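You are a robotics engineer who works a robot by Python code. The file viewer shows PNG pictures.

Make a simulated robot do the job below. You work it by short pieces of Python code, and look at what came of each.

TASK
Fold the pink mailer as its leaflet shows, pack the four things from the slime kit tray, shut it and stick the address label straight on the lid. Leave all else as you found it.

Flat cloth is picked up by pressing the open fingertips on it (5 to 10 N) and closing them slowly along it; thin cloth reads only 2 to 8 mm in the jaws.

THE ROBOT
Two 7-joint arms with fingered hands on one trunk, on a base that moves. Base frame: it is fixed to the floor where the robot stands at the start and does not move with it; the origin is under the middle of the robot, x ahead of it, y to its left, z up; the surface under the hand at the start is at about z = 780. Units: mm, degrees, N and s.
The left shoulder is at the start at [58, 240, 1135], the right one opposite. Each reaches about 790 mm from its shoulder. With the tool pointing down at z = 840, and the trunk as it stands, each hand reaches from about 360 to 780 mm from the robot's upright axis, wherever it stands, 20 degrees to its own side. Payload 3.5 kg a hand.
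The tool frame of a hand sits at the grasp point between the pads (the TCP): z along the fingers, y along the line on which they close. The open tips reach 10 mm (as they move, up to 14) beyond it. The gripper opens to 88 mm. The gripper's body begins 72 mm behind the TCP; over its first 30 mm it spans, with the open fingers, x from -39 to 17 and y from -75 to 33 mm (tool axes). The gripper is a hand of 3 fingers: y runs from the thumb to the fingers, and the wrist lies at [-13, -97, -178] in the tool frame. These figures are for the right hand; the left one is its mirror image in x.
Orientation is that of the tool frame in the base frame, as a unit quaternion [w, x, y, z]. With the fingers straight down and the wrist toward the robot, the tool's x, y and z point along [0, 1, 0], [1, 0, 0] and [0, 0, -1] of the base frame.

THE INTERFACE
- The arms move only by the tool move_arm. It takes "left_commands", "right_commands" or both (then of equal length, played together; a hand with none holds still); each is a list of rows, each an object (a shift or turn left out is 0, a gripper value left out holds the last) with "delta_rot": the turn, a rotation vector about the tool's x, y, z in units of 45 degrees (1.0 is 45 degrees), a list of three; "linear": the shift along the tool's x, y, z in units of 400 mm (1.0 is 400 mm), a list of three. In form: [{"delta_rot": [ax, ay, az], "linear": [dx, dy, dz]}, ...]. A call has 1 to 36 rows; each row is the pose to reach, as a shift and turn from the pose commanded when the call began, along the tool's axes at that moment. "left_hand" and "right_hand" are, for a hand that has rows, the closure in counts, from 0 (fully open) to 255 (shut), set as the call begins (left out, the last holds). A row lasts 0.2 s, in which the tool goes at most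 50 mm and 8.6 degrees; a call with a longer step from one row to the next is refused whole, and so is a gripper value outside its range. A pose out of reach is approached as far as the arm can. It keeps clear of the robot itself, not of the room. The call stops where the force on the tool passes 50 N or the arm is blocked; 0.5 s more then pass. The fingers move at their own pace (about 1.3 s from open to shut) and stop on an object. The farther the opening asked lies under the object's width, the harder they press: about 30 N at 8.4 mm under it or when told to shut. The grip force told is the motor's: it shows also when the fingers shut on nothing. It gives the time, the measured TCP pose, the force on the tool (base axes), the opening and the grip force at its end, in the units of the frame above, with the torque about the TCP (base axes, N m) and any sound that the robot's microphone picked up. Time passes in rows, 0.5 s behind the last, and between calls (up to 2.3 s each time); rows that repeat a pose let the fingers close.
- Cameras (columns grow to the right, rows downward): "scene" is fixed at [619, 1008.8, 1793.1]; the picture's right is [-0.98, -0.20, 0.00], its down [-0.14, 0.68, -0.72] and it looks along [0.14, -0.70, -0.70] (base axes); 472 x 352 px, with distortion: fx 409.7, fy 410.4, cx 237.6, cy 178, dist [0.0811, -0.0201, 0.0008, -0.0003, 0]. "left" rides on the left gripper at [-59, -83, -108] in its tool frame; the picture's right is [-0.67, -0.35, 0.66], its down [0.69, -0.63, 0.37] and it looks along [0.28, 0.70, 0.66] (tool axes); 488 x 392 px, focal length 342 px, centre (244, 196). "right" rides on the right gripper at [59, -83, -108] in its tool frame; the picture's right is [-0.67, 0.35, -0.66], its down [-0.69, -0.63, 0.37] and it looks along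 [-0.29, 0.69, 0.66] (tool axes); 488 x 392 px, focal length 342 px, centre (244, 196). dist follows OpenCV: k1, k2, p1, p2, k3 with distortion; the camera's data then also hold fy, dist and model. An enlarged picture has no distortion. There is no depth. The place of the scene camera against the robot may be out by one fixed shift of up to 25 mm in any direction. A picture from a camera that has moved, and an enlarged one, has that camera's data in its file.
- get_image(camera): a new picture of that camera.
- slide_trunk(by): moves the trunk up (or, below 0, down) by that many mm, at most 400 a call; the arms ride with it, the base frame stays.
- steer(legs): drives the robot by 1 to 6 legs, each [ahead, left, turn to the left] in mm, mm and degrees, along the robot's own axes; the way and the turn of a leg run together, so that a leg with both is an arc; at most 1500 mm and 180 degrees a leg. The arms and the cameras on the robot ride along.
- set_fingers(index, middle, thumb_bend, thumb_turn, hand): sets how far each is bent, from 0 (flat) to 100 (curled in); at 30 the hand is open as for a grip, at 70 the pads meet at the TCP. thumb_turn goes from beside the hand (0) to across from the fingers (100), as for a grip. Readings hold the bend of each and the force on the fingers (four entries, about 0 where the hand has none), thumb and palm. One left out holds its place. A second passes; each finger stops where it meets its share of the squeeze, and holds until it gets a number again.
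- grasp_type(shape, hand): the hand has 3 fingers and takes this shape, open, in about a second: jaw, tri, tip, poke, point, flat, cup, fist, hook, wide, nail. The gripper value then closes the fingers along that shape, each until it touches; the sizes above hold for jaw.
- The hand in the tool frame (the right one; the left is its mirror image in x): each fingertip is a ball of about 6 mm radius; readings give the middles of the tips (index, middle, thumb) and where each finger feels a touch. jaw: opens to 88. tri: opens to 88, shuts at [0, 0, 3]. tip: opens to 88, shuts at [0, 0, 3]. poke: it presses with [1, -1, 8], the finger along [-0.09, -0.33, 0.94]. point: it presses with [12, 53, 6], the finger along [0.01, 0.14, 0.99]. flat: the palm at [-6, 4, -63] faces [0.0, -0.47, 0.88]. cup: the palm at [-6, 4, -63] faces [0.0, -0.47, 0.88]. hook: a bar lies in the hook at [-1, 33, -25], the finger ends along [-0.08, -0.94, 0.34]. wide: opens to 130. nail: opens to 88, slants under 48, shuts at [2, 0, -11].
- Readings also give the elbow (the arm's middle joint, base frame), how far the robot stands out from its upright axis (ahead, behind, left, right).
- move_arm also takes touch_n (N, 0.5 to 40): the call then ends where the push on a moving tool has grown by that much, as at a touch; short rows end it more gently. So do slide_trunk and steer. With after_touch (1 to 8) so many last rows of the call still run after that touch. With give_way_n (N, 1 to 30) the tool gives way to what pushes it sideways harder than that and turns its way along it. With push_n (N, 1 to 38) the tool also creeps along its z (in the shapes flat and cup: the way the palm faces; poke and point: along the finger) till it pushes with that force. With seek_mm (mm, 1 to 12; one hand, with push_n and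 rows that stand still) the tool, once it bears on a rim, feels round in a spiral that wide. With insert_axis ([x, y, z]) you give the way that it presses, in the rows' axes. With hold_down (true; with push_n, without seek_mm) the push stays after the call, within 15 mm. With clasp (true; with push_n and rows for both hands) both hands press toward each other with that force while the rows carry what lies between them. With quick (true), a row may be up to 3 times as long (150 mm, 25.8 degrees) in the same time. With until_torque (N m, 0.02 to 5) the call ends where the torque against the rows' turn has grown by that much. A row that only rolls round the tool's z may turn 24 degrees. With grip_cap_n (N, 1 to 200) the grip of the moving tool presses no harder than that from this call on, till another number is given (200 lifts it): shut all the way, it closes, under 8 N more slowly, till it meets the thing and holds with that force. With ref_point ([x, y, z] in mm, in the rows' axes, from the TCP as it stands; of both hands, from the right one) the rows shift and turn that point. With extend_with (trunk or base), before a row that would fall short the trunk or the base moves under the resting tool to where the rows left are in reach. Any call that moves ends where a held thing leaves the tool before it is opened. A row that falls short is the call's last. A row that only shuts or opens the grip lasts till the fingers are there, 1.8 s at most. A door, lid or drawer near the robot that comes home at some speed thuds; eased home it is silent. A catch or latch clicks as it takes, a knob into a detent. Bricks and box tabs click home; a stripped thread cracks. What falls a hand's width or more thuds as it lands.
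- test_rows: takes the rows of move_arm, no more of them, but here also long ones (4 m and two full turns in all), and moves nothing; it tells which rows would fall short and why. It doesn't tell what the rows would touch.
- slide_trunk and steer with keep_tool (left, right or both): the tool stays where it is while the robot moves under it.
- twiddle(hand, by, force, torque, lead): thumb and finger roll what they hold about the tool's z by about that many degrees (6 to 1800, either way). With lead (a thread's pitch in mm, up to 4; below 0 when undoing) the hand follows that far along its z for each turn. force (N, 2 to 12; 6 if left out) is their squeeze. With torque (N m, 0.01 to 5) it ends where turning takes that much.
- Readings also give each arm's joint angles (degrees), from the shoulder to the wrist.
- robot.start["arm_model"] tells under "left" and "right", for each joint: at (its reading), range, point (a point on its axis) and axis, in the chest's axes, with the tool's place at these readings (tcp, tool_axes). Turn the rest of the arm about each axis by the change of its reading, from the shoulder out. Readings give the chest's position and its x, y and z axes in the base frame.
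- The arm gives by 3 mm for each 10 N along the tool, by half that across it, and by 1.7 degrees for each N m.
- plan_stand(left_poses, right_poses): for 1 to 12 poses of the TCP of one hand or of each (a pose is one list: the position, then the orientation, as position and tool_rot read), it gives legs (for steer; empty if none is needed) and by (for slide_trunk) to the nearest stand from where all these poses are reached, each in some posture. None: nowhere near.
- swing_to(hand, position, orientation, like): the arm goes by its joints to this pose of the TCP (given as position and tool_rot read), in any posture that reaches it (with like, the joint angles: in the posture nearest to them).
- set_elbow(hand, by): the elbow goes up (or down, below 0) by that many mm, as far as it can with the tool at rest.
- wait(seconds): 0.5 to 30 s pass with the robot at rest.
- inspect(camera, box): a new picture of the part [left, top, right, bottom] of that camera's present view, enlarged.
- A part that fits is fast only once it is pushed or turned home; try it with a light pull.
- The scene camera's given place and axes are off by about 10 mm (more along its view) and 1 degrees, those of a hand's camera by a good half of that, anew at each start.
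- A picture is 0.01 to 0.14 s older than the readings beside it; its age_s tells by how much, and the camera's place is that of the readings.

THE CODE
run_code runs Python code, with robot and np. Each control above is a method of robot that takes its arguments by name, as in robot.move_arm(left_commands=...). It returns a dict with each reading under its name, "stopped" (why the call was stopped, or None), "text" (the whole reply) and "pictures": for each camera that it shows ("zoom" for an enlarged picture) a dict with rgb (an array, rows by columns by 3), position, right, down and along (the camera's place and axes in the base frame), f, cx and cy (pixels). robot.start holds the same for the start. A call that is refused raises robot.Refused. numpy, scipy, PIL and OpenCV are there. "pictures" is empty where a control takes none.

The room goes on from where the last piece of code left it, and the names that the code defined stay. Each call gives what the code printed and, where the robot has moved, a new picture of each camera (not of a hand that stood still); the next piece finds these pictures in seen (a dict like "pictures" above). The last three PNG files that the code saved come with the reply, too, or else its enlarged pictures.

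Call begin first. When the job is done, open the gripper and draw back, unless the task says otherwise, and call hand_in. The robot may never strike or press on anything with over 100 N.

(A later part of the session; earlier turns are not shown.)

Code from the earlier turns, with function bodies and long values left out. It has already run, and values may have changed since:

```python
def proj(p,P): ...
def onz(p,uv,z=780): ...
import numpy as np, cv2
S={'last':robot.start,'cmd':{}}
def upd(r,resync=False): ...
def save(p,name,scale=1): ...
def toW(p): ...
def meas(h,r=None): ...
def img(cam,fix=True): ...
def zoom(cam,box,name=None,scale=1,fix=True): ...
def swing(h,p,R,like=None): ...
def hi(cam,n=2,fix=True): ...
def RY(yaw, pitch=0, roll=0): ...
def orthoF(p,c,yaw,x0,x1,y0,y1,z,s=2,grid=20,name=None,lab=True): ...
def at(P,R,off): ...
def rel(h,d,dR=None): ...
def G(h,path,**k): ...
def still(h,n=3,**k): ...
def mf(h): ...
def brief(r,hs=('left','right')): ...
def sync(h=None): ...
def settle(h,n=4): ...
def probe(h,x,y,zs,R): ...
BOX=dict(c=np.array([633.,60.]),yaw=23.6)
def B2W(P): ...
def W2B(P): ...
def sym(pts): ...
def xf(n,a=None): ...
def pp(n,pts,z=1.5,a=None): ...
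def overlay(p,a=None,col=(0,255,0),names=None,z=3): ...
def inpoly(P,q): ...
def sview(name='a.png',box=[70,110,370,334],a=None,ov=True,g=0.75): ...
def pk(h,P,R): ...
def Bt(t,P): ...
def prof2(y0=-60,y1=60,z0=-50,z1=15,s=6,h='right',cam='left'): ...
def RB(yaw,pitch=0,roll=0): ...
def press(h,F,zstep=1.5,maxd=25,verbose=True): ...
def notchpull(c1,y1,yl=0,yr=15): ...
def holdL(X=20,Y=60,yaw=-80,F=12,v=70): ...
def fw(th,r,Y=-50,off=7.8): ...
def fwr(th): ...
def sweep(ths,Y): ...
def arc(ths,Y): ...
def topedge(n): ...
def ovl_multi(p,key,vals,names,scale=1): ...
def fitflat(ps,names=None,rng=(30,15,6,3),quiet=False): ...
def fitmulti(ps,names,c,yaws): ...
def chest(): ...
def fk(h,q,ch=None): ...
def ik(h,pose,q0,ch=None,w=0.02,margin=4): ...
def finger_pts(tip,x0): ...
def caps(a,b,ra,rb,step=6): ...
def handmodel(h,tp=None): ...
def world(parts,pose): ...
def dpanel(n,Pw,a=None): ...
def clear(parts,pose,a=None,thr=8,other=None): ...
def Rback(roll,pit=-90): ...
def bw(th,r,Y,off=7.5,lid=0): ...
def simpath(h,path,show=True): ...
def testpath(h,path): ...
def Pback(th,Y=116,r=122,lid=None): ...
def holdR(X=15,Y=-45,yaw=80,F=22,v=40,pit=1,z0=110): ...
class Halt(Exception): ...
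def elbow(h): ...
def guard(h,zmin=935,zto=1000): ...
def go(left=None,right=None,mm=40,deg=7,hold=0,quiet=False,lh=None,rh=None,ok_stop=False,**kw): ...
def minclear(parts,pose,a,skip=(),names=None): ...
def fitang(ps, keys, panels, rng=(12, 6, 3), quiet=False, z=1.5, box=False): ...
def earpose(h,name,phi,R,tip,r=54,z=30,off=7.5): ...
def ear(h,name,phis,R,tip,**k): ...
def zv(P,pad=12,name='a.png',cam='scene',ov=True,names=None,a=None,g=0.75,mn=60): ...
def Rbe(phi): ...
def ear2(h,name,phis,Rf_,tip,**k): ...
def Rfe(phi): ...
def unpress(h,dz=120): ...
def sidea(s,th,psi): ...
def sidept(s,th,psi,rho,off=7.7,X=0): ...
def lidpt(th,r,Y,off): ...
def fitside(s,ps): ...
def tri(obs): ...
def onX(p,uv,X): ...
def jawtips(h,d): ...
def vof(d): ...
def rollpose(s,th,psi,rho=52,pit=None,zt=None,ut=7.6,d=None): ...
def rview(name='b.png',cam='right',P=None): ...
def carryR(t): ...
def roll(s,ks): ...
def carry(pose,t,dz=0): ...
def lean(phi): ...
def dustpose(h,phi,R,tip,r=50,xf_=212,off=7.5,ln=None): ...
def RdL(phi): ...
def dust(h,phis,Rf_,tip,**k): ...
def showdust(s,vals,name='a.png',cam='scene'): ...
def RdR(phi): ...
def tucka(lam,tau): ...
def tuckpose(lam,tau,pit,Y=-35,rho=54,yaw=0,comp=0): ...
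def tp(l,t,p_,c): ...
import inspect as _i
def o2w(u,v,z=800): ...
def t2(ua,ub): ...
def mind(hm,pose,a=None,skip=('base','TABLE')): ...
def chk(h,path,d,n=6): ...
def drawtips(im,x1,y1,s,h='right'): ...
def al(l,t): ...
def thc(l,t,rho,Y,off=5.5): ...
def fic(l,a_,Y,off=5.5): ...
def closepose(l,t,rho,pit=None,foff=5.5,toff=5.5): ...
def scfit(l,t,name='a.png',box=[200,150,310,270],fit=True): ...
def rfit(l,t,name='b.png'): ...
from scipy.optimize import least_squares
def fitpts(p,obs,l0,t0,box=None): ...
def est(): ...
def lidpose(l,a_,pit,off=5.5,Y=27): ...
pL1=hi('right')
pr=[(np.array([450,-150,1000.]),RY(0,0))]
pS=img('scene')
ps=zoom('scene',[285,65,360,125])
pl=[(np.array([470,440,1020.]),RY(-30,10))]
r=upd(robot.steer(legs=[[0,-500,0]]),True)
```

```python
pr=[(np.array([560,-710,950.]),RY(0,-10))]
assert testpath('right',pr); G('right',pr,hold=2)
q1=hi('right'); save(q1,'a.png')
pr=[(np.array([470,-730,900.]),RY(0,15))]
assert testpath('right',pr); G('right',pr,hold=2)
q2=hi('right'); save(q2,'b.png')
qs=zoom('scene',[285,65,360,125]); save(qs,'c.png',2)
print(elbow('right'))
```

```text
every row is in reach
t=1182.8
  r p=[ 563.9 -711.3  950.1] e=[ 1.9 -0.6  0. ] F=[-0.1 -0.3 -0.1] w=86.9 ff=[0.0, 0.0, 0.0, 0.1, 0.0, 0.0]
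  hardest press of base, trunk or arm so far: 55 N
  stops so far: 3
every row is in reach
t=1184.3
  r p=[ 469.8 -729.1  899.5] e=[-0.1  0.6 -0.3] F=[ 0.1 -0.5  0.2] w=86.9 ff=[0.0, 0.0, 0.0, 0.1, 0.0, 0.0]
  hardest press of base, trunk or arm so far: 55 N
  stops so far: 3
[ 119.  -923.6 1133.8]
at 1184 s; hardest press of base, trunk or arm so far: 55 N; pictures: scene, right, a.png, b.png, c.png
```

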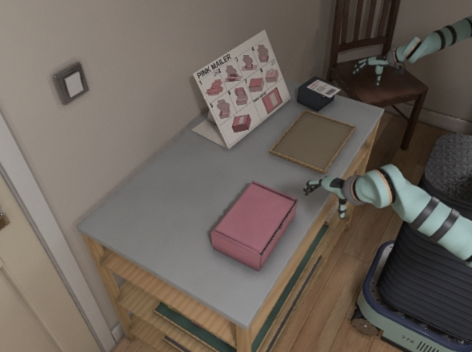

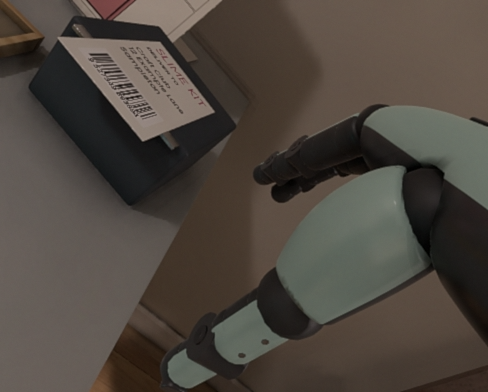

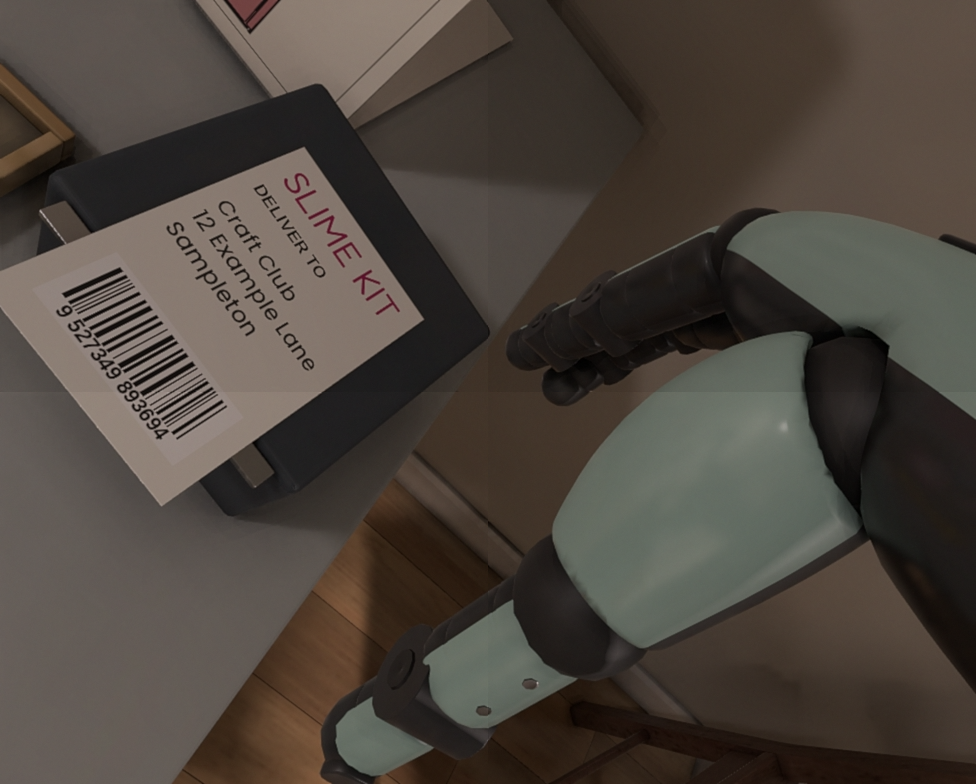

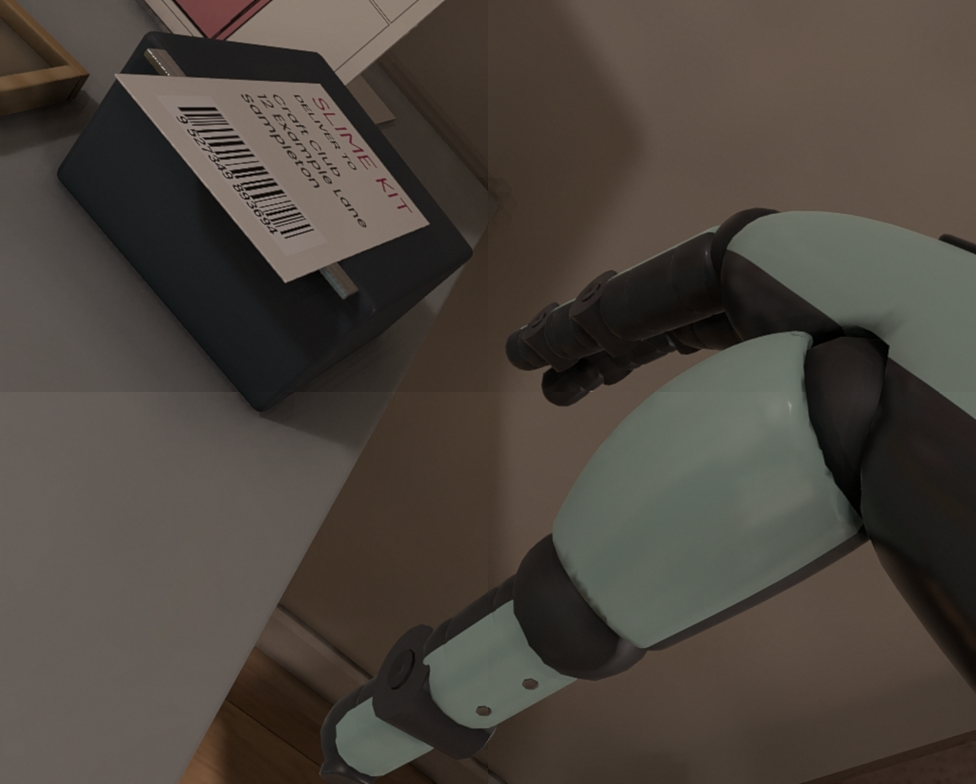

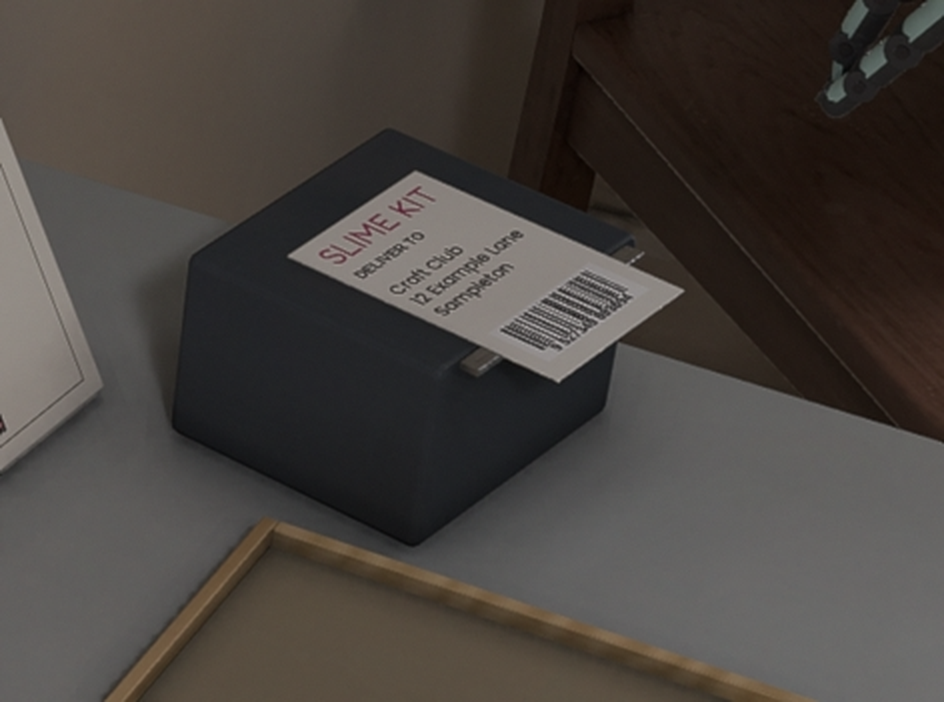

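```python
h2=lambda u,v:(np.array([u,v])+0.5)/2-0.5
LP={}
for n,a_,b_,c_ in [('BL',(304,148),(320,83),(288,256)),('BR',(424,321),(429,224),(416,170)),('FR',(162,505),(286,282),(684,290)),('FL',None,(116,74),(558,381)),
                   ('barL',(41,211),(147,52),(478,372)),('barR',(256,487),(345,297),(643,254)),('dFLb',None,(58,175),(413,545)),('dFRb',(230,514),(260,410),(604,410)),('dBRt',(489,335),(471,254),(388,129)),('dBLt',(319,85),(316,53),(190,260))]:
    obs=[(q,np.array(uv,float)) for q,uv in ((q1,a_),(q2,b_)) if uv]
    o3=obs+[(qs,h2(*c_))]
    P,e=tri(o3); LP[n]=P
    print(n,np.round(P,1),e, np.round(tri(obs)[0],1) if len(obs)>1 else '')
print(np.linalg.norm(LP['BL']-LP['BR']),np.linalg.norm(LP['FL']-LP['FR']),np.linalg.norm(LP['BL']-LP['FL']),np.linalg.norm(LP['BR']-LP['FR']))
v=LP['BL']+LP['BR']-LP['FL']-LP['FR']; print(np.degrees(np.arctan2(v[1],v[0])))
```

```text
BL [ 668.7 -621.8  858.1] [0.9, 1.7, 1.2] [ 672.3 -620.8  854.9]
BR [ 652.5 -696.1  858.1] [1.0, 2.1, 1.8] [ 656.3 -696.2  854.2]
FR [ 541.7 -672.2  858. ] [1.9, 1.7, 1.6] [ 544.2 -671.8  854.1]
FL [ 556.8 -598.8  857.7] [0.9, 0.9] 
barL [ 584.  -591.8  855.9] [1.7, 1.9, 1.2] [ 587.4 -589.9  851.8]
barR [ 563.1 -688.9  856. ] [1.8, 2.2, 1.9] [ 566.1 -688.9  851.5]
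dFLb [ 594.2 -585.9  783.8] [1.1, 1.1] 
dFRb [ 570.2 -698.5  784.4] [2.2, 1.0, 1.4] [ 573.4 -698.8  780. ]
dBRt [ 674.1 -721.5  854.6] [0.9, 2.4, 2.3] [ 678.2 -722.   850.5]
dBLt [ 699.  -606.8  854.5] [0.7, 1.7, 1.4] [ 702.7 -605.6  851.4]
76.03129551131092 74.89025229780194 114.19412391215383 113.37244789344128
-11.881770742628085
at 1184 s; hardest press of base, trunk or arm so far: 55 N; pictures: none, as the robot has not moved
```

```python
am=robot.start['arm_model']['right']
print(am.keys() if isinstance(am,dict) else type(am))
try:
    for j in am['joints']: print(j['range'])
except Exception as e: print(am)
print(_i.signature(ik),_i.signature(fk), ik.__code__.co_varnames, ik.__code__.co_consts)
print(S['last']['chest position'],S['last']['right_joint angles'])
```

```text
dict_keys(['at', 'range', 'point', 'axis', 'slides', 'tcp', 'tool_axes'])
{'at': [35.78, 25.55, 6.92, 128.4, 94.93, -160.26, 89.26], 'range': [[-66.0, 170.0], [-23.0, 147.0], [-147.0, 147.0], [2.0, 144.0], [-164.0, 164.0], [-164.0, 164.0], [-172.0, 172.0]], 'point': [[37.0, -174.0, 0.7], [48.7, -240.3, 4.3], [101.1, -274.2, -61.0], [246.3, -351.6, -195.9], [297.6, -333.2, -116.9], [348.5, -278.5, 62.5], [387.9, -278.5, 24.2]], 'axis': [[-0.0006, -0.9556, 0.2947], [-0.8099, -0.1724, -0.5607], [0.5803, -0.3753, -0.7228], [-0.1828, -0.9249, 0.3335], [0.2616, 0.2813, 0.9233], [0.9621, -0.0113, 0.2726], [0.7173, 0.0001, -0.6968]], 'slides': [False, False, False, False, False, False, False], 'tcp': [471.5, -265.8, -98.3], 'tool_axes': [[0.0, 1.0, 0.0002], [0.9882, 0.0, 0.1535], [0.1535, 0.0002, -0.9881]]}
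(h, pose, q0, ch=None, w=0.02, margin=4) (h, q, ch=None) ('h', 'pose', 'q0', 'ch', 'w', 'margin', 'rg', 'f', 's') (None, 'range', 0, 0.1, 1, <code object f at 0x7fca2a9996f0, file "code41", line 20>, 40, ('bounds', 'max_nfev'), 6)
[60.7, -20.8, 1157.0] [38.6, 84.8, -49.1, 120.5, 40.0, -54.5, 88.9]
at 1184 s; hardest press of base, trunk or arm so far: 55 N; pictures: none, as the robot has not moved
```

```python
def RU(psi,th):   # palm up: thumb on top, tool z forward, nose down by th
    p,t=np.radians([psi,th])
    z=np.array([np.cos(p)*np.cos(t),np.sin(p)*np.cos(t),-np.sin(t)])
    y=np.array([-np.cos(p)*np.sin(t),-np.sin(p)*np.sin(t),-np.cos(t)])
    return np.column_stack([np.cross(y,z),y,z])
q0=np.array(S['last']['right_joint angles'])
o=ik('right',S['cmd']['right'],q0); print(o)
o=fk('right',q0); print(o)
```

```text
(array([ 38.8,  83.9, -49.3, 119.9,  39.7, -54.6,  88.6]), np.float64(0.000153083140252149))
(array([ 467.4, -732.1,  902.8]), array([[ 0. ,  1. ,  0.3],
       [ 1. , -0. , -0. ],
       [-0. ,  0.3, -1. ]]), array([[   7.7, -571.9, 1152.9],
       [  21. , -637.9, 1155.4],
       [  42.6, -725.5, 1151.5],
       [ 119.3, -923.1, 1132.9],
       [ 199.2, -879.8, 1102.2],
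       [ 328.1, -744.1, 1049.7],
       [ 371.3, -744.3, 1015.8]]))
at 1184 s; hardest press of base, trunk or arm so far: 55 N; pictures: none, as the robot has not moved
```

```python
rg=np.array(am['range']); rs=np.random.RandomState(0)
def sols(h,pose,n=25,ch=None):
    rg=np.array(robot.start['arm_model'][h]['range']); out=[]
    for k in range(n):
        q,e=ik(h,pose,rg[:,0]+(rg[:,1]-rg[:,0])*rs.uniform(.1,.9,7),ch)
        if e<0.5:
            J=fk(h,q,ch)[2]; m=np.min(np.minimum(q-rg[:,0],rg[:,1]-q))
            out.append((round(float(m)),np.round(q).astype(int).tolist(),np.round(J[3]).astype(int).tolist()))
    return sorted(out,reverse=True)
PG=np.array([561.,-637.,855.])
for psi in (-12,10,30):
    print('psi',psi)
    for s in sols('right',(PG,RU(psi,0)))[:7]: print('  ',s)
```

```text
psi -12
   (45, [40, 42, -46, 99, 25, -83, -83], [195, -798, 966])
   (45, [35, 37, -39, 99, 23, -83, -90], [180, -784, 944])
   (45, [35, 36, -38, 99, 22, -83, -91], [179, -783, 942])
   (45, [32, 33, -34, 99, 20, -82, -96], [170, -771, 928])
   (45, [31, 31, -31, 99, 19, -82, -99], [165, -763, 920])
   (45, [27, 22, -22, 99, 14, -81, -110], [146, -728, 895])
   (44, [66, 53, -84, 100, 34, -79, -55], [259, -811, 1076])
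psi 10
   (43, [36, 52, -45, 101, 30, -54, -111], [170, -844, 991])
   (42, [75, 62, -101, 102, 15, -47, -61], [251, -837, 1130])
   (42, [42, 56, -54, 102, 28, -52, -103], [185, -852, 1018])
   (40, [79, 61, -107, 102, 13, -47, -56], [259, -830, 1142])
   (39, [25, 37, -24, 101, 33, -60, -133], [136, -799, 927])
   (7, [101, 49, -140, 101, 3, -49, -20], [303, -759, 1207])
   (4, [97, 53, -133, 101, 160, 48, 127], [294, -779, 1196])
psi 30
   (48, [67, 68, -91, 96, 9, -16, -91], [221, -865, 1118])
   (48, [64, 68, -87, 96, 15, -16, -99], [216, -867, 1111])
   (48, [60, 67, -82, 96, 23, -17, -109], [210, -869, 1101])
   (48, [58, 67, -79, 96, 28, -18, -115], [206, -871, 1095])
   (41, [77, 67, -106, 96, -17, -17, -58], [240, -851, 1147])
   (29, [44, 63, -58, 96, 49, -25, -143], [181, -872, 1049])
   (25, [87, 63, -122, 96, 136, 22, 137], [259, -831, 1173])
at 1184 s; hardest press of base, trunk or arm so far: 55 N; pictures: none, as the robot has not moved
```

```python
pr=[(np.array([450,-660,1000.]),RY(0,20))]
assert testpath('right',pr); G('right',pr,rh=vof(40),quiet=True,hold=2)
print(S['last']['right_joint angles'])
tgt=(np.array([510,-627,960.]),RU(-12,5))
q,e=ik('right',tgt,np.array([50,50,-60,110,30,-82,-70.])); print(q,e,fk('right',q)[2][3])
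qa=np.array(S['last']['right_joint angles'])
for t in np.linspace(0,1,7):
    p,R,J=fk('right',qa+(q-qa)*t); print(np.round(p),np.round(p+R@[63,-93,-118]),np.round(J[3]))
```

```text
every row is in reach
[48.3, 84.9, -43.2, 136.3, 52.8, -77.9, 99.7]
[  56.1   57.8  -55.5  121.3   57.2 -104.8  -63.9] 0.007952213009444193 [ 228.2 -840.8 1066.8]
[ 445. -662. 1002.] [ 317. -599. 1081.] [ 138. -916. 1153.]
[ 452. -672.  985.] [ 311. -613. 1043.] [ 154. -908. 1136.]
[ 460. -679.  974.] [ 309. -638. 1018.] [ 170. -899. 1120.]
[ 472. -680.  969.] [ 315. -665. 1011.] [ 185. -887. 1105.]
[ 485. -672.  967.] [ 332. -684. 1021.] [ 200. -873. 1091.]
[ 499. -654.  965.] [ 358. -686. 1041.] [ 215. -858. 1078.]
[ 510. -627.  960.] [ 390. -666. 1063.] [ 228. -841. 1067.]
at 1186 s; hardest press of base, trunk or arm so far: 55 N; pictures: scene, right
```

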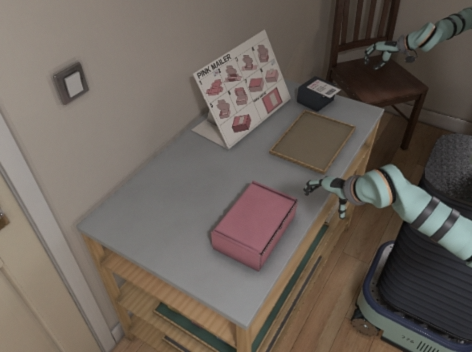

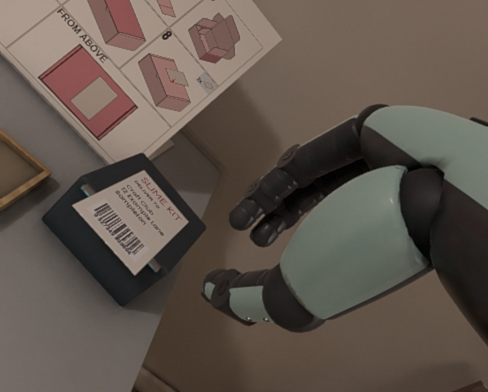

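```python
pz=zoom('right',[30,0,250,150]); save(pz,'a.png',2)
r=swing('right',tgt[0],tgt[1],like=np.round(q,1).tolist())
print(S['last']['right_joint angles'],meas('right'),elbow('right'),S['last']['stopped'])
```

```text
t=1188.6
  r p=[ 509.7 -626.9  959.4] e=[0. 0. 0.] F=[-0.8  0.7 -0.3] w=27.5 ff=[0.1, 0.0, 0.0, 0.1, 0.0, 0.0]
  hardest press of base, trunk or arm so far: 55 N
  stops so far: 3
[56.3, 58.6, -55.8, 122.1, 57.5, -104.6, -63.6] (array([ 509.7, -626.9,  959.4]), array([[-0.2, -0.1,  1. ],
       [-1. ,  0. , -0.2],
       [ 0. , -1. , -0.1]])) [ 227.6 -841.2 1069.6] None
at 1189 s; hardest press of base, trunk or arm so far: 55 N; pictures: scene, right, a.png
```

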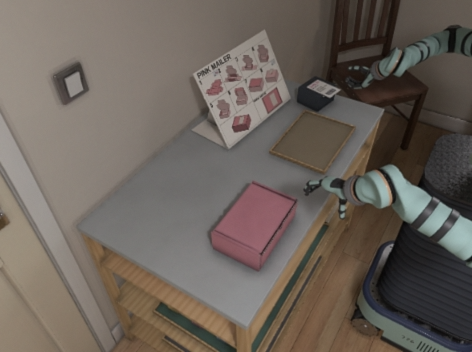

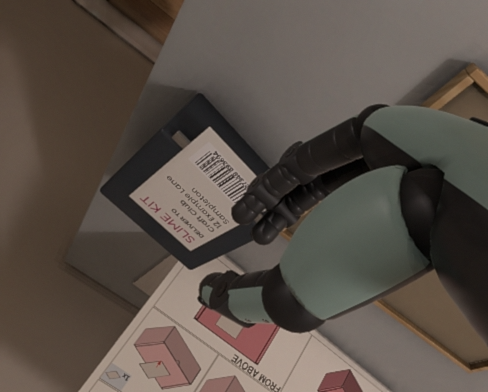

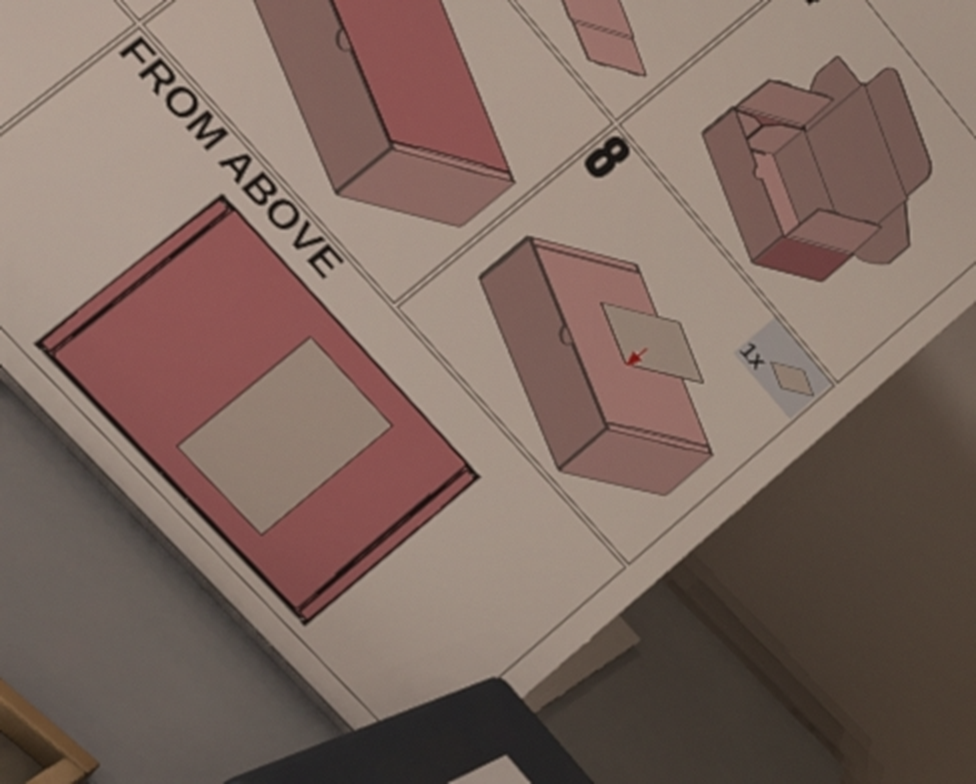

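```python
import cv2
Hm=cv2.getPerspectiveTransform(np.float32([(223,197),(478,476),(305,622),(37,343)]),np.float32([(79,120),(79,-120),(-79,-120),(-79,120)]))
print(cv2.perspectiveTransform(np.float32([[(312,338),(391,426),(262,534),(179,446)]]),Hm))
qa1=hi('right')
ax=np.array([np.cos(np.radians(-12)),np.sin(np.radians(-12)),0])
E=np.array([551.8,-635.,854.5])
pr=[(E-ax*35+[0,0,50],RU(-12,0)),(E-ax*30,RU(-12,0))]
assert testpath('right',pr)
G('right',pr,mm=15,hold=2,touch_n=5)
qa2=hi('right'); save(qa1,'a.png'); save(qa2,'b.png')
print(S['last']['right_joint angles'],elbow('right'),S['last']['right_fingertips'])
```

```text
[[[ 58.5  17.1]
  [ 57.5 -58.4]
  [-58.6 -58.9]
  [-58.2  17. ]]]
every row is in reach
t=1193.4
  r p=[ 521.9 -629.3  855.4] e=[-0.3 -0.3  0.4] F=[ 0.  -0.3 -0.5] w=27.5 ff=[0.1, 0.0, 0.0, 0.0, 0.0, 0.0]
  hardest press of base, trunk or arm so far: 55 N
  stops so far: 3
[48.3, 51.7, -65.1, 109.3, 29.7, -88.9, -62.9] [ 213.2 -826.9 1019.3] [[5.1, 19.4, 2.6], [-9.7, 18.8, 3.2], [0.0, -19.8, 1.7]]
at 1193 s; hardest press of base, trunk or arm so far: 55 N; pictures: scene, right, a.png, b.png
```

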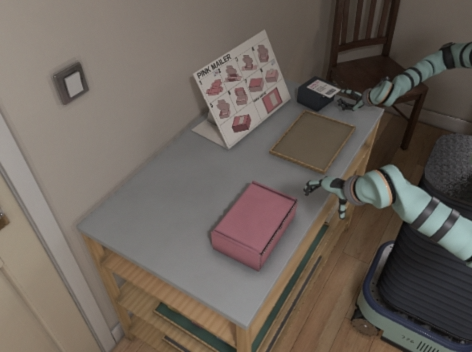

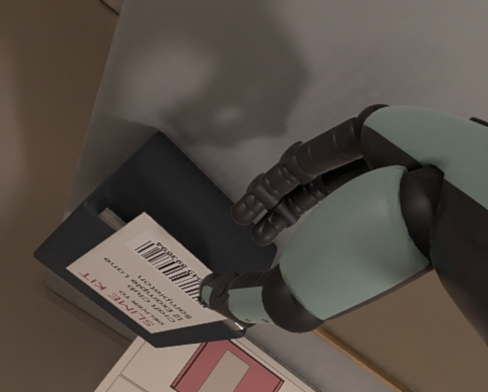

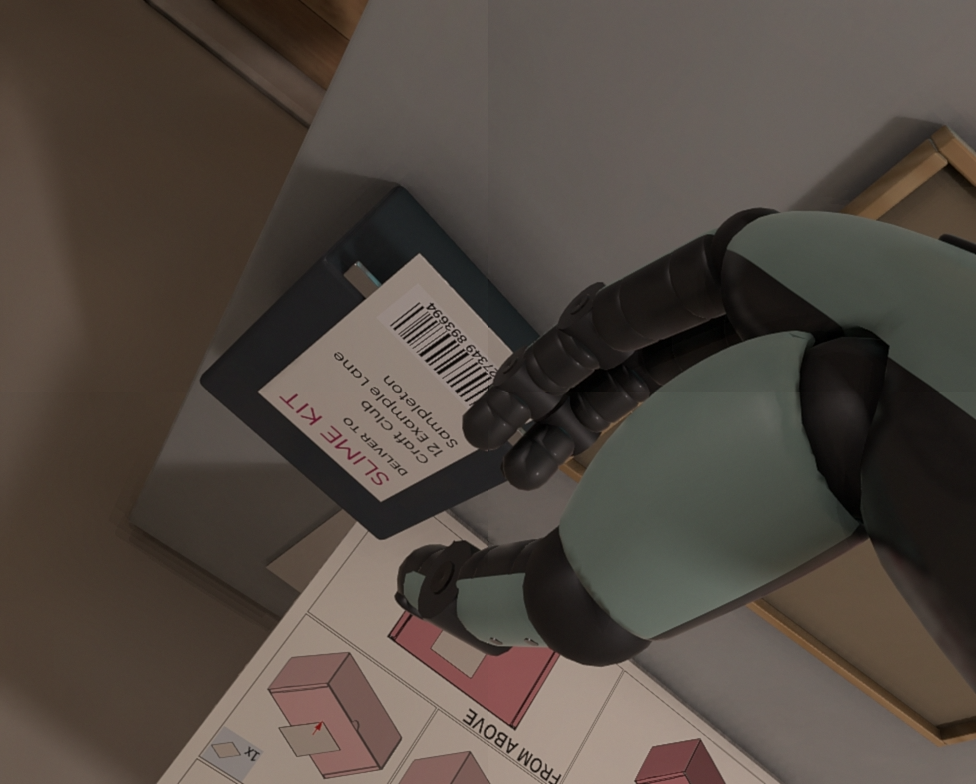

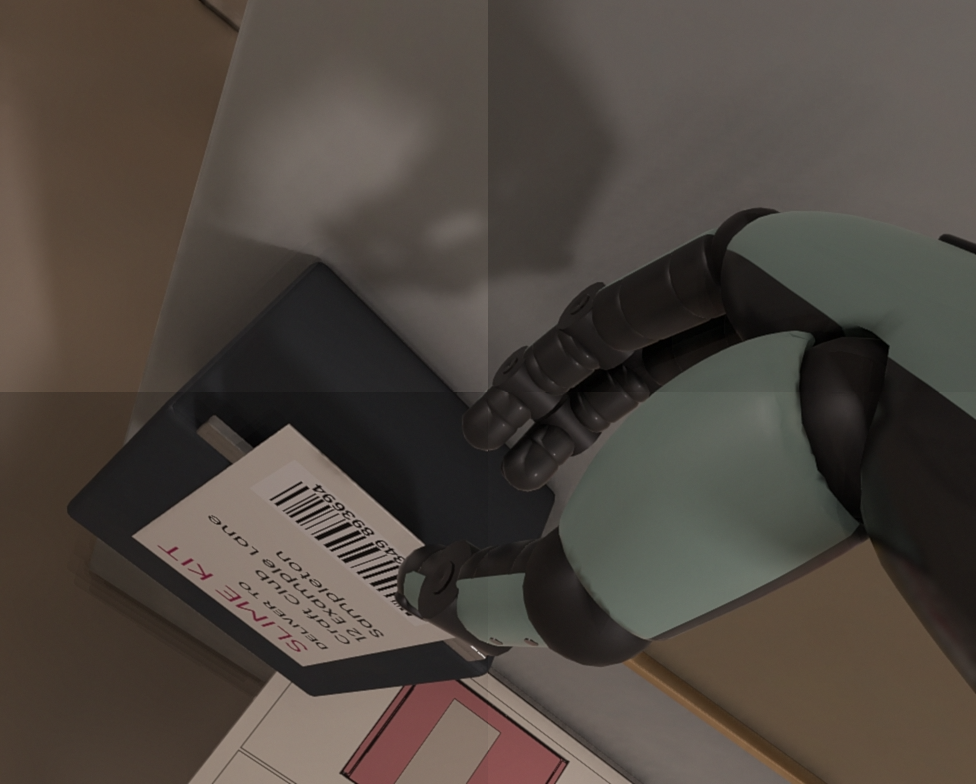

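```python
obs={'FR':[(qa1,(420,254)),(qa2,(288,424)),(q1,(162,505)),(q2,(286,282))],
     'BR':[(qa1,(259,391)),(qa2,(132,537)),(q1,(424,321)),(q2,(429,224))],
     'BL':[(qa1,(381,501)),(qa2,(303,665)),(q1,(304,148)),(q2,(320,83))]}
for k,o in obs.items():
    o=[(q_,np.array(u,float)) for q_,u in o]
    print(k,tri(o[:2]),tri(o), np.round(onz(o[1][0],o[1][1],854.5),1))
zs=zoom('scene',[300,70,370,120]); save(zs,'a.png',2)
```

```text
FR (array([ 544.1, -670.8,  852.9]), [0.2, 0.2]) (array([ 544.3, -671.3,  853.2]), [0.8, 0.6, 0.2, 1.1]) [ 541.5 -670.8  854.5]
BR (array([ 655.2, -695. ,  854.1]), [0.1, 0.1]) (array([ 656.4, -695.7,  853.8]), [0.7, 0.6, 0.7, 0.5]) [ 653.9 -694.7  854.5]
BL (array([ 673.5, -620. ,  852.8]), [0.1, 0.1]) (array([ 673.3, -620.3,  853.5]), [0.5, 0.7, 0.2, 1.0]) [ 668.1 -620.8  854.5]
at 1193 s; hardest press of base, trunk or arm so far: 55 N; pictures: a.png
```

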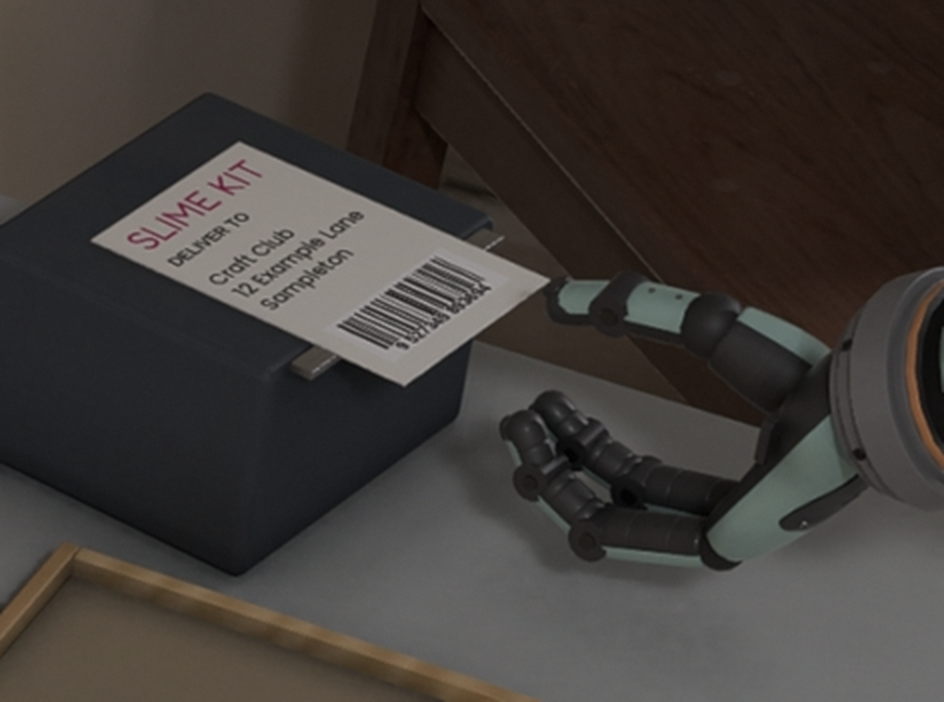

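```python
yl=-12.4; ax=np.array([np.cos(np.radians(yl)),np.sin(np.radians(yl)),0])
E=np.array([552.75,-633.6,853.0])
G('right',[(E-ax*10,RU(yl,0))],mm=8,touch_n=3,quiet=True)
G('right',[(E+ax*8,RU(yl,0))],mm=4,touch_n=3)
assert max(S['last']['right_finger forces'])<0.5
still('right',4,rh=vof(24),quiet=True)
print(S['last']['right_finger forces'],S['last']['right_fingertips'])
zs=zoom('scene',[300,70,370,120]); save(zs,'a.png',2)
save(hi('right'),'b.png')
```

```text
t=1196.3
  r p=[ 560.8 -635.2  852.6] e=[ 0.2  0.1 -0.3] F=[-0.2 -0.8 -0.9] w=27.5 ff=[0.1, 0.0, 0.1, 0.1, 0.0, 0.1]
  hardest press of base, trunk or arm so far: 55 N
  stops so far: 3
[0.0, 0.0, 0.1, 0.1, 0.1, 0.0] [[5.3, 11.2, 3.4], [-8.9, 11.1, 2.5], [1.0, -11.7, 2.0]]
at 1198 s; hardest press of base, trunk or arm so far: 55 N; pictures: scene, right, a.png, b.png
```

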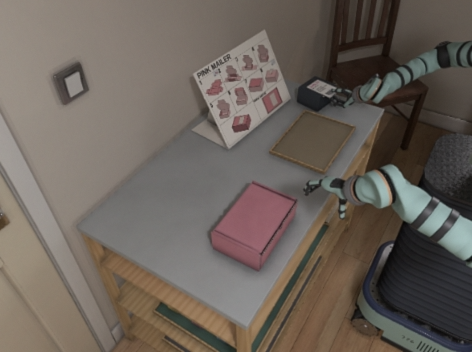

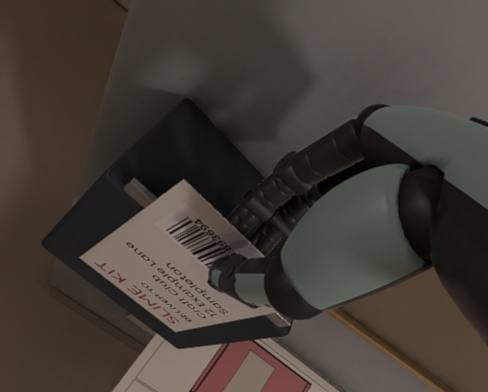

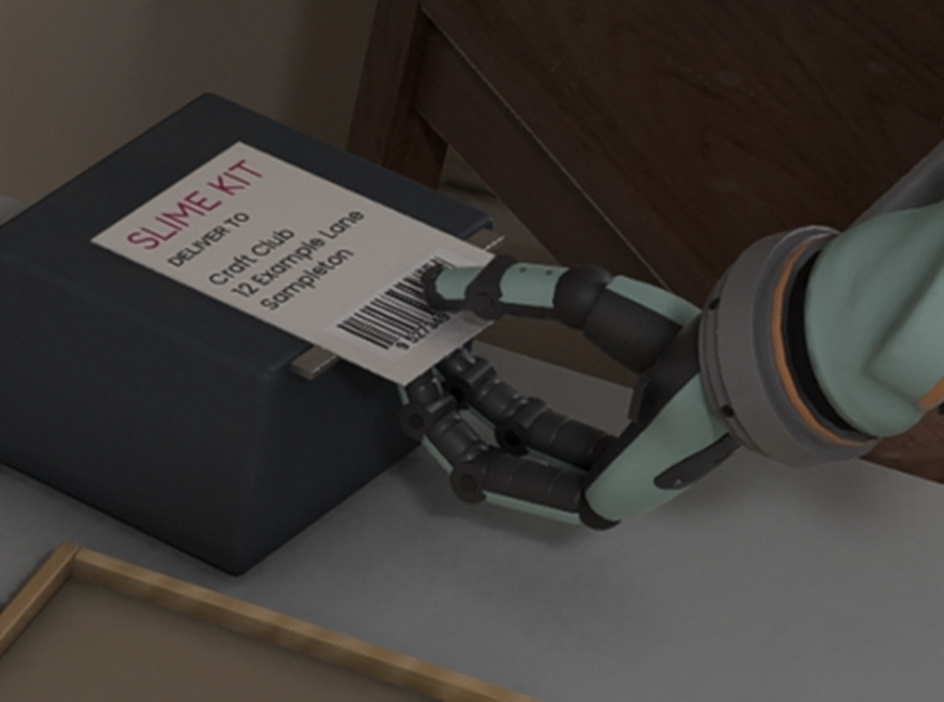

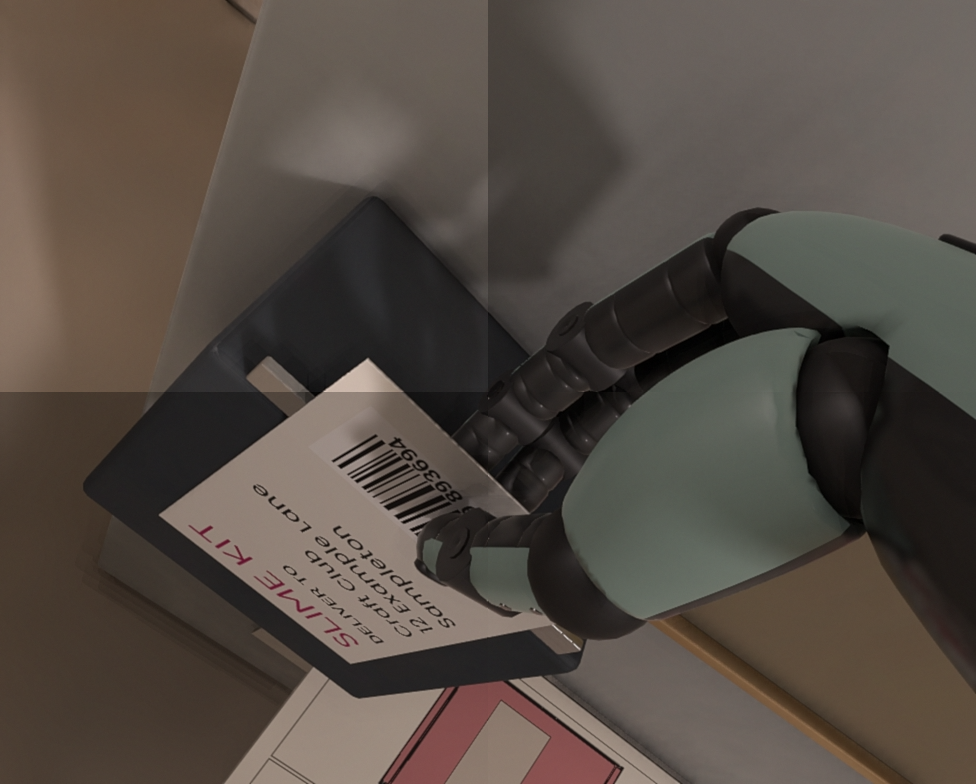

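```python
from scipy.spatial.transform import Rotation as Rr
LC={'FR':(-57.4,-38.5),'BR':(57.4,-38.5),'BL':(57.4,38.5),'FL':(-57.4,38.5)}
def labpose(obs,c0,R0):
    # obs: list of (picture,name,uv)
    def f(x):
        R=Rr.from_rotvec(x[3:]).as_matrix()@R0
        return np.concatenate([np.ravel(proj(p,c0+x[:3]+R@[*LC[n],0]))-uv for p,n,uv in obs]+[x[:3]*0.02,x[3:]*0.5])
    s=least_squares(f,np.zeros(6)); R=Rr.from_rotvec(s.x[3:]).as_matrix()@R0
    return c0+s.x[:3],R,np.round(s.fun[:-6],1)
Rz=lambda a:Rr.from_euler('z',a,degrees=True).as_matrix()
qa3=hi('right')
c,R,e=labpose([(qa3,'FR',(368,358)),(qa3,'BR',(159,515)),(qa3,'BL',(351,663))],E+ax*57.4,Rz(yl))
print(c,Rr.from_matrix(R).as_euler('ZYX',degrees=True),e, c-R[:,0]*46)
still('right',8,rh=255,grip_cap_n=6)
print(S['last']['right_fingertips'],S['last']['right_gripper_force'],S['last']['right_torque'])
zs=zoom('scene',[300,70,370,120]); save(zs,'a.png',2)
qa4=hi('right'); save(qa4,'b.png')
```

```text
[ 606.8 -643.7  853.7] [-12.3  -0.5  -0.2] [-0. -0.  0.  0. -0. -0.] [ 561.9 -634.   853.3]
t=1200.4
  r p=[ 560.6 -635.6  852.8] e=[-0.  -0.3 -0.1] F=[0.5 0.3 1.1] w=0.0 ff=[2.3, 0.4, 0.1, 0.0, 4.5, 0.0]
  right_touch: [[4.8, -2.1, 3.0], [-9.8, -1.6, 2.1], [-0.1, -3.7, 1.9]]
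  hardest press of base, trunk or arm so far: 55 N
  stops so far: 3
[[4.9, 2.3, 2.8], [-9.0, 2.4, 2.0], [0.1, -8.4, 1.8]] 6.2 [0.0, 0.03, -0.01]
at 1200 s; hardest press of base, trunk or arm so far: 55 N; pictures: scene, right, a.png, b.png
```

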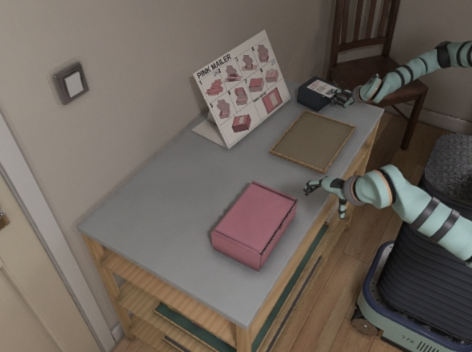

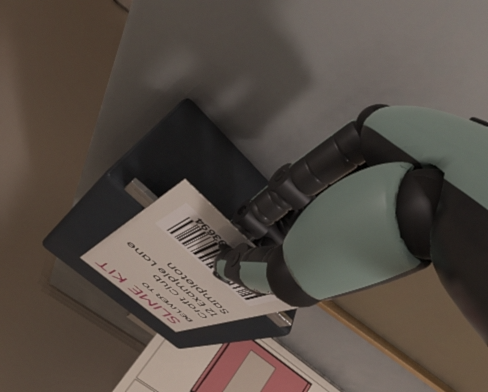

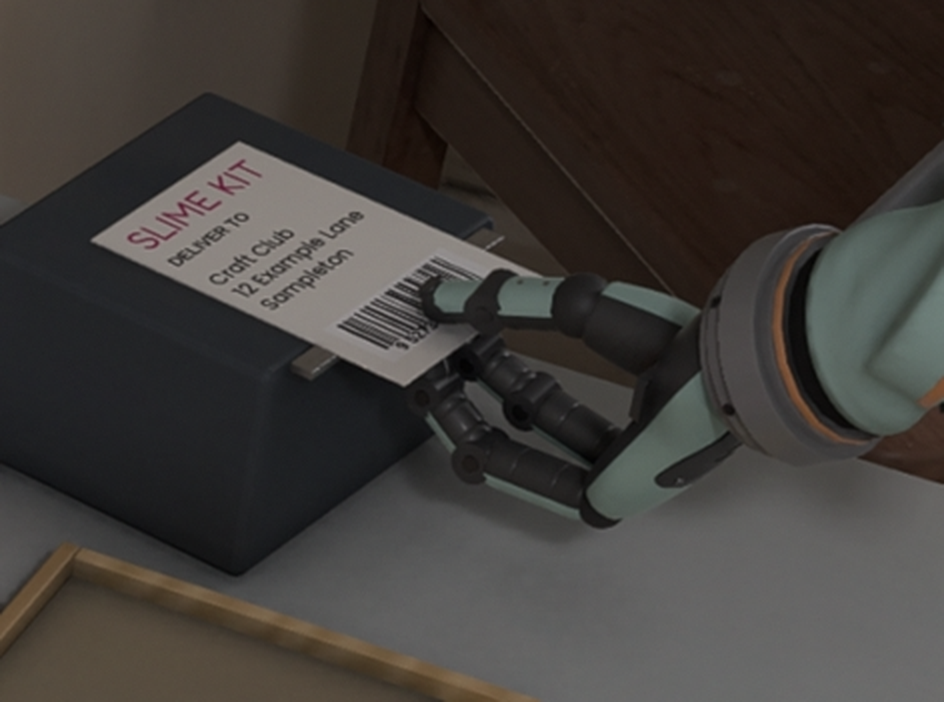

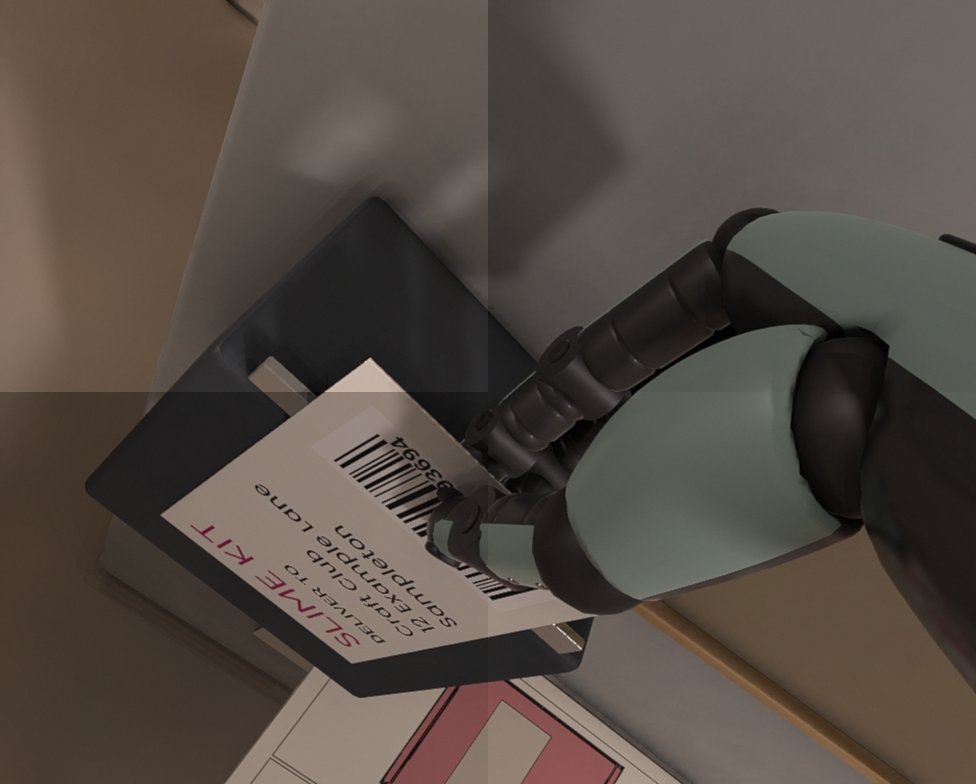

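```python
P0=E+ax*8+[0,0,2.2]
G('right',[(P0,RU(yl,0))],mm=1,hold=2)
still('right',5,rh=255,grip_cap_n=15)
print(S['last']['right_fingertips'],S['last']['right_gripper_force'])
for d,dz in ((1.5,0.5),(3,1),(5,2)):
    G('right',[(P0-ax*d+[0,0,dz],RU(yl,0))],mm=1,touch_n=8,ok_stop=True)
    print(S['last']['stopped'],S['last'].get('heard'))
zs=zoom('scene',[300,70,370,120]); save(zs,'a.png',2)
qa4=hi('right'); save(qa4,'b.png')
```

```text
t=1201.5
  r p=[ 559.7 -635.6  854.7] e=[-0.6 -0.2 -0.4] F=[ 0.2  0.1 -0.1] w=0.0 ff=[2.7, 1.7, 0.0, 0.0, 4.3, 0.0]
  right_touch: [[6.2, -1.9, 3.3], [-8.5, -2.4, 2.5], [0.6, -3.1, 2.4]]
  hardest press of base, trunk or arm so far: 55 N
  stops so far: 3
t=1203.0
  r p=[ 559.9 -635.3  854.6] e=[-0.5  0.  -0.5] F=[ 0.1  0.3 -0.1] w=0.0 ff=[9.5, 6.2, 0.1, 0.0, 14.3, 0.0]
  right_touch: [[3.4, -2.4, 2.8], [-7.0, -2.0, 2.5], [0.4, -2.4, 2.8]]
  hardest press of base, trunk or arm so far: 55 N
  stops so far: 3
[[3.0, 1.3, 2.9], [-7.0, 1.2, 2.0], [0.2, -6.6, 2.4]] 14.9
t=1203.8
  r p=[ 559.2 -635.5  854.7] e=[ 0.1 -0.4 -0.8] F=[ 0.4  0.  -0.1] w=0.0 ff=[8.6, 6.6, 0.0, 0.0, 14.8, 0.1]
  right_touch: [[5.2, -1.8, 2.6], [-6.5, -2.8, 1.6], [0.0, -2.0, 3.5]]
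  hardest press of base, trunk or arm so far: 55 N
  stops so far: 3
None None
t=1204.7
  r p=[ 557.9 -635.4  856.2] e=[ 0.2 -0.6 -0. ] F=[-0.4 -0.  -0.3] w=0.0 ff=[8.4, 4.8, 0.0, 0.0, 13.2, 0.0]
  right_touch: [[6.9, -2.8, 2.3], [-9.5, -2.1, 3.6], [0.5, -3.3, 4.1]]
  hardest press of base, trunk or arm so far: 55 N
  stops so far: 3
None None
t=1205.5
  r p=[ 556.2 -636.   856.5] e=[ 0.4 -1.5 -0.6] F=[-0.4  0.7  0. ] w=0.0 ff=[9.7, 4.5, 0.1, 0.0, 14.1, 0.0]
  right_touch: [[6.1, -2.2, 3.7], [-7.7, -2.8, 1.3], [0.9, -3.6, 3.5]]
  hardest press of base, trunk or arm so far: 55 N
  stops so far: 3
None None
at 1206 s; hardest press of base, trunk or arm so far: 55 N; pictures: scene, right, a.png, b.png
```

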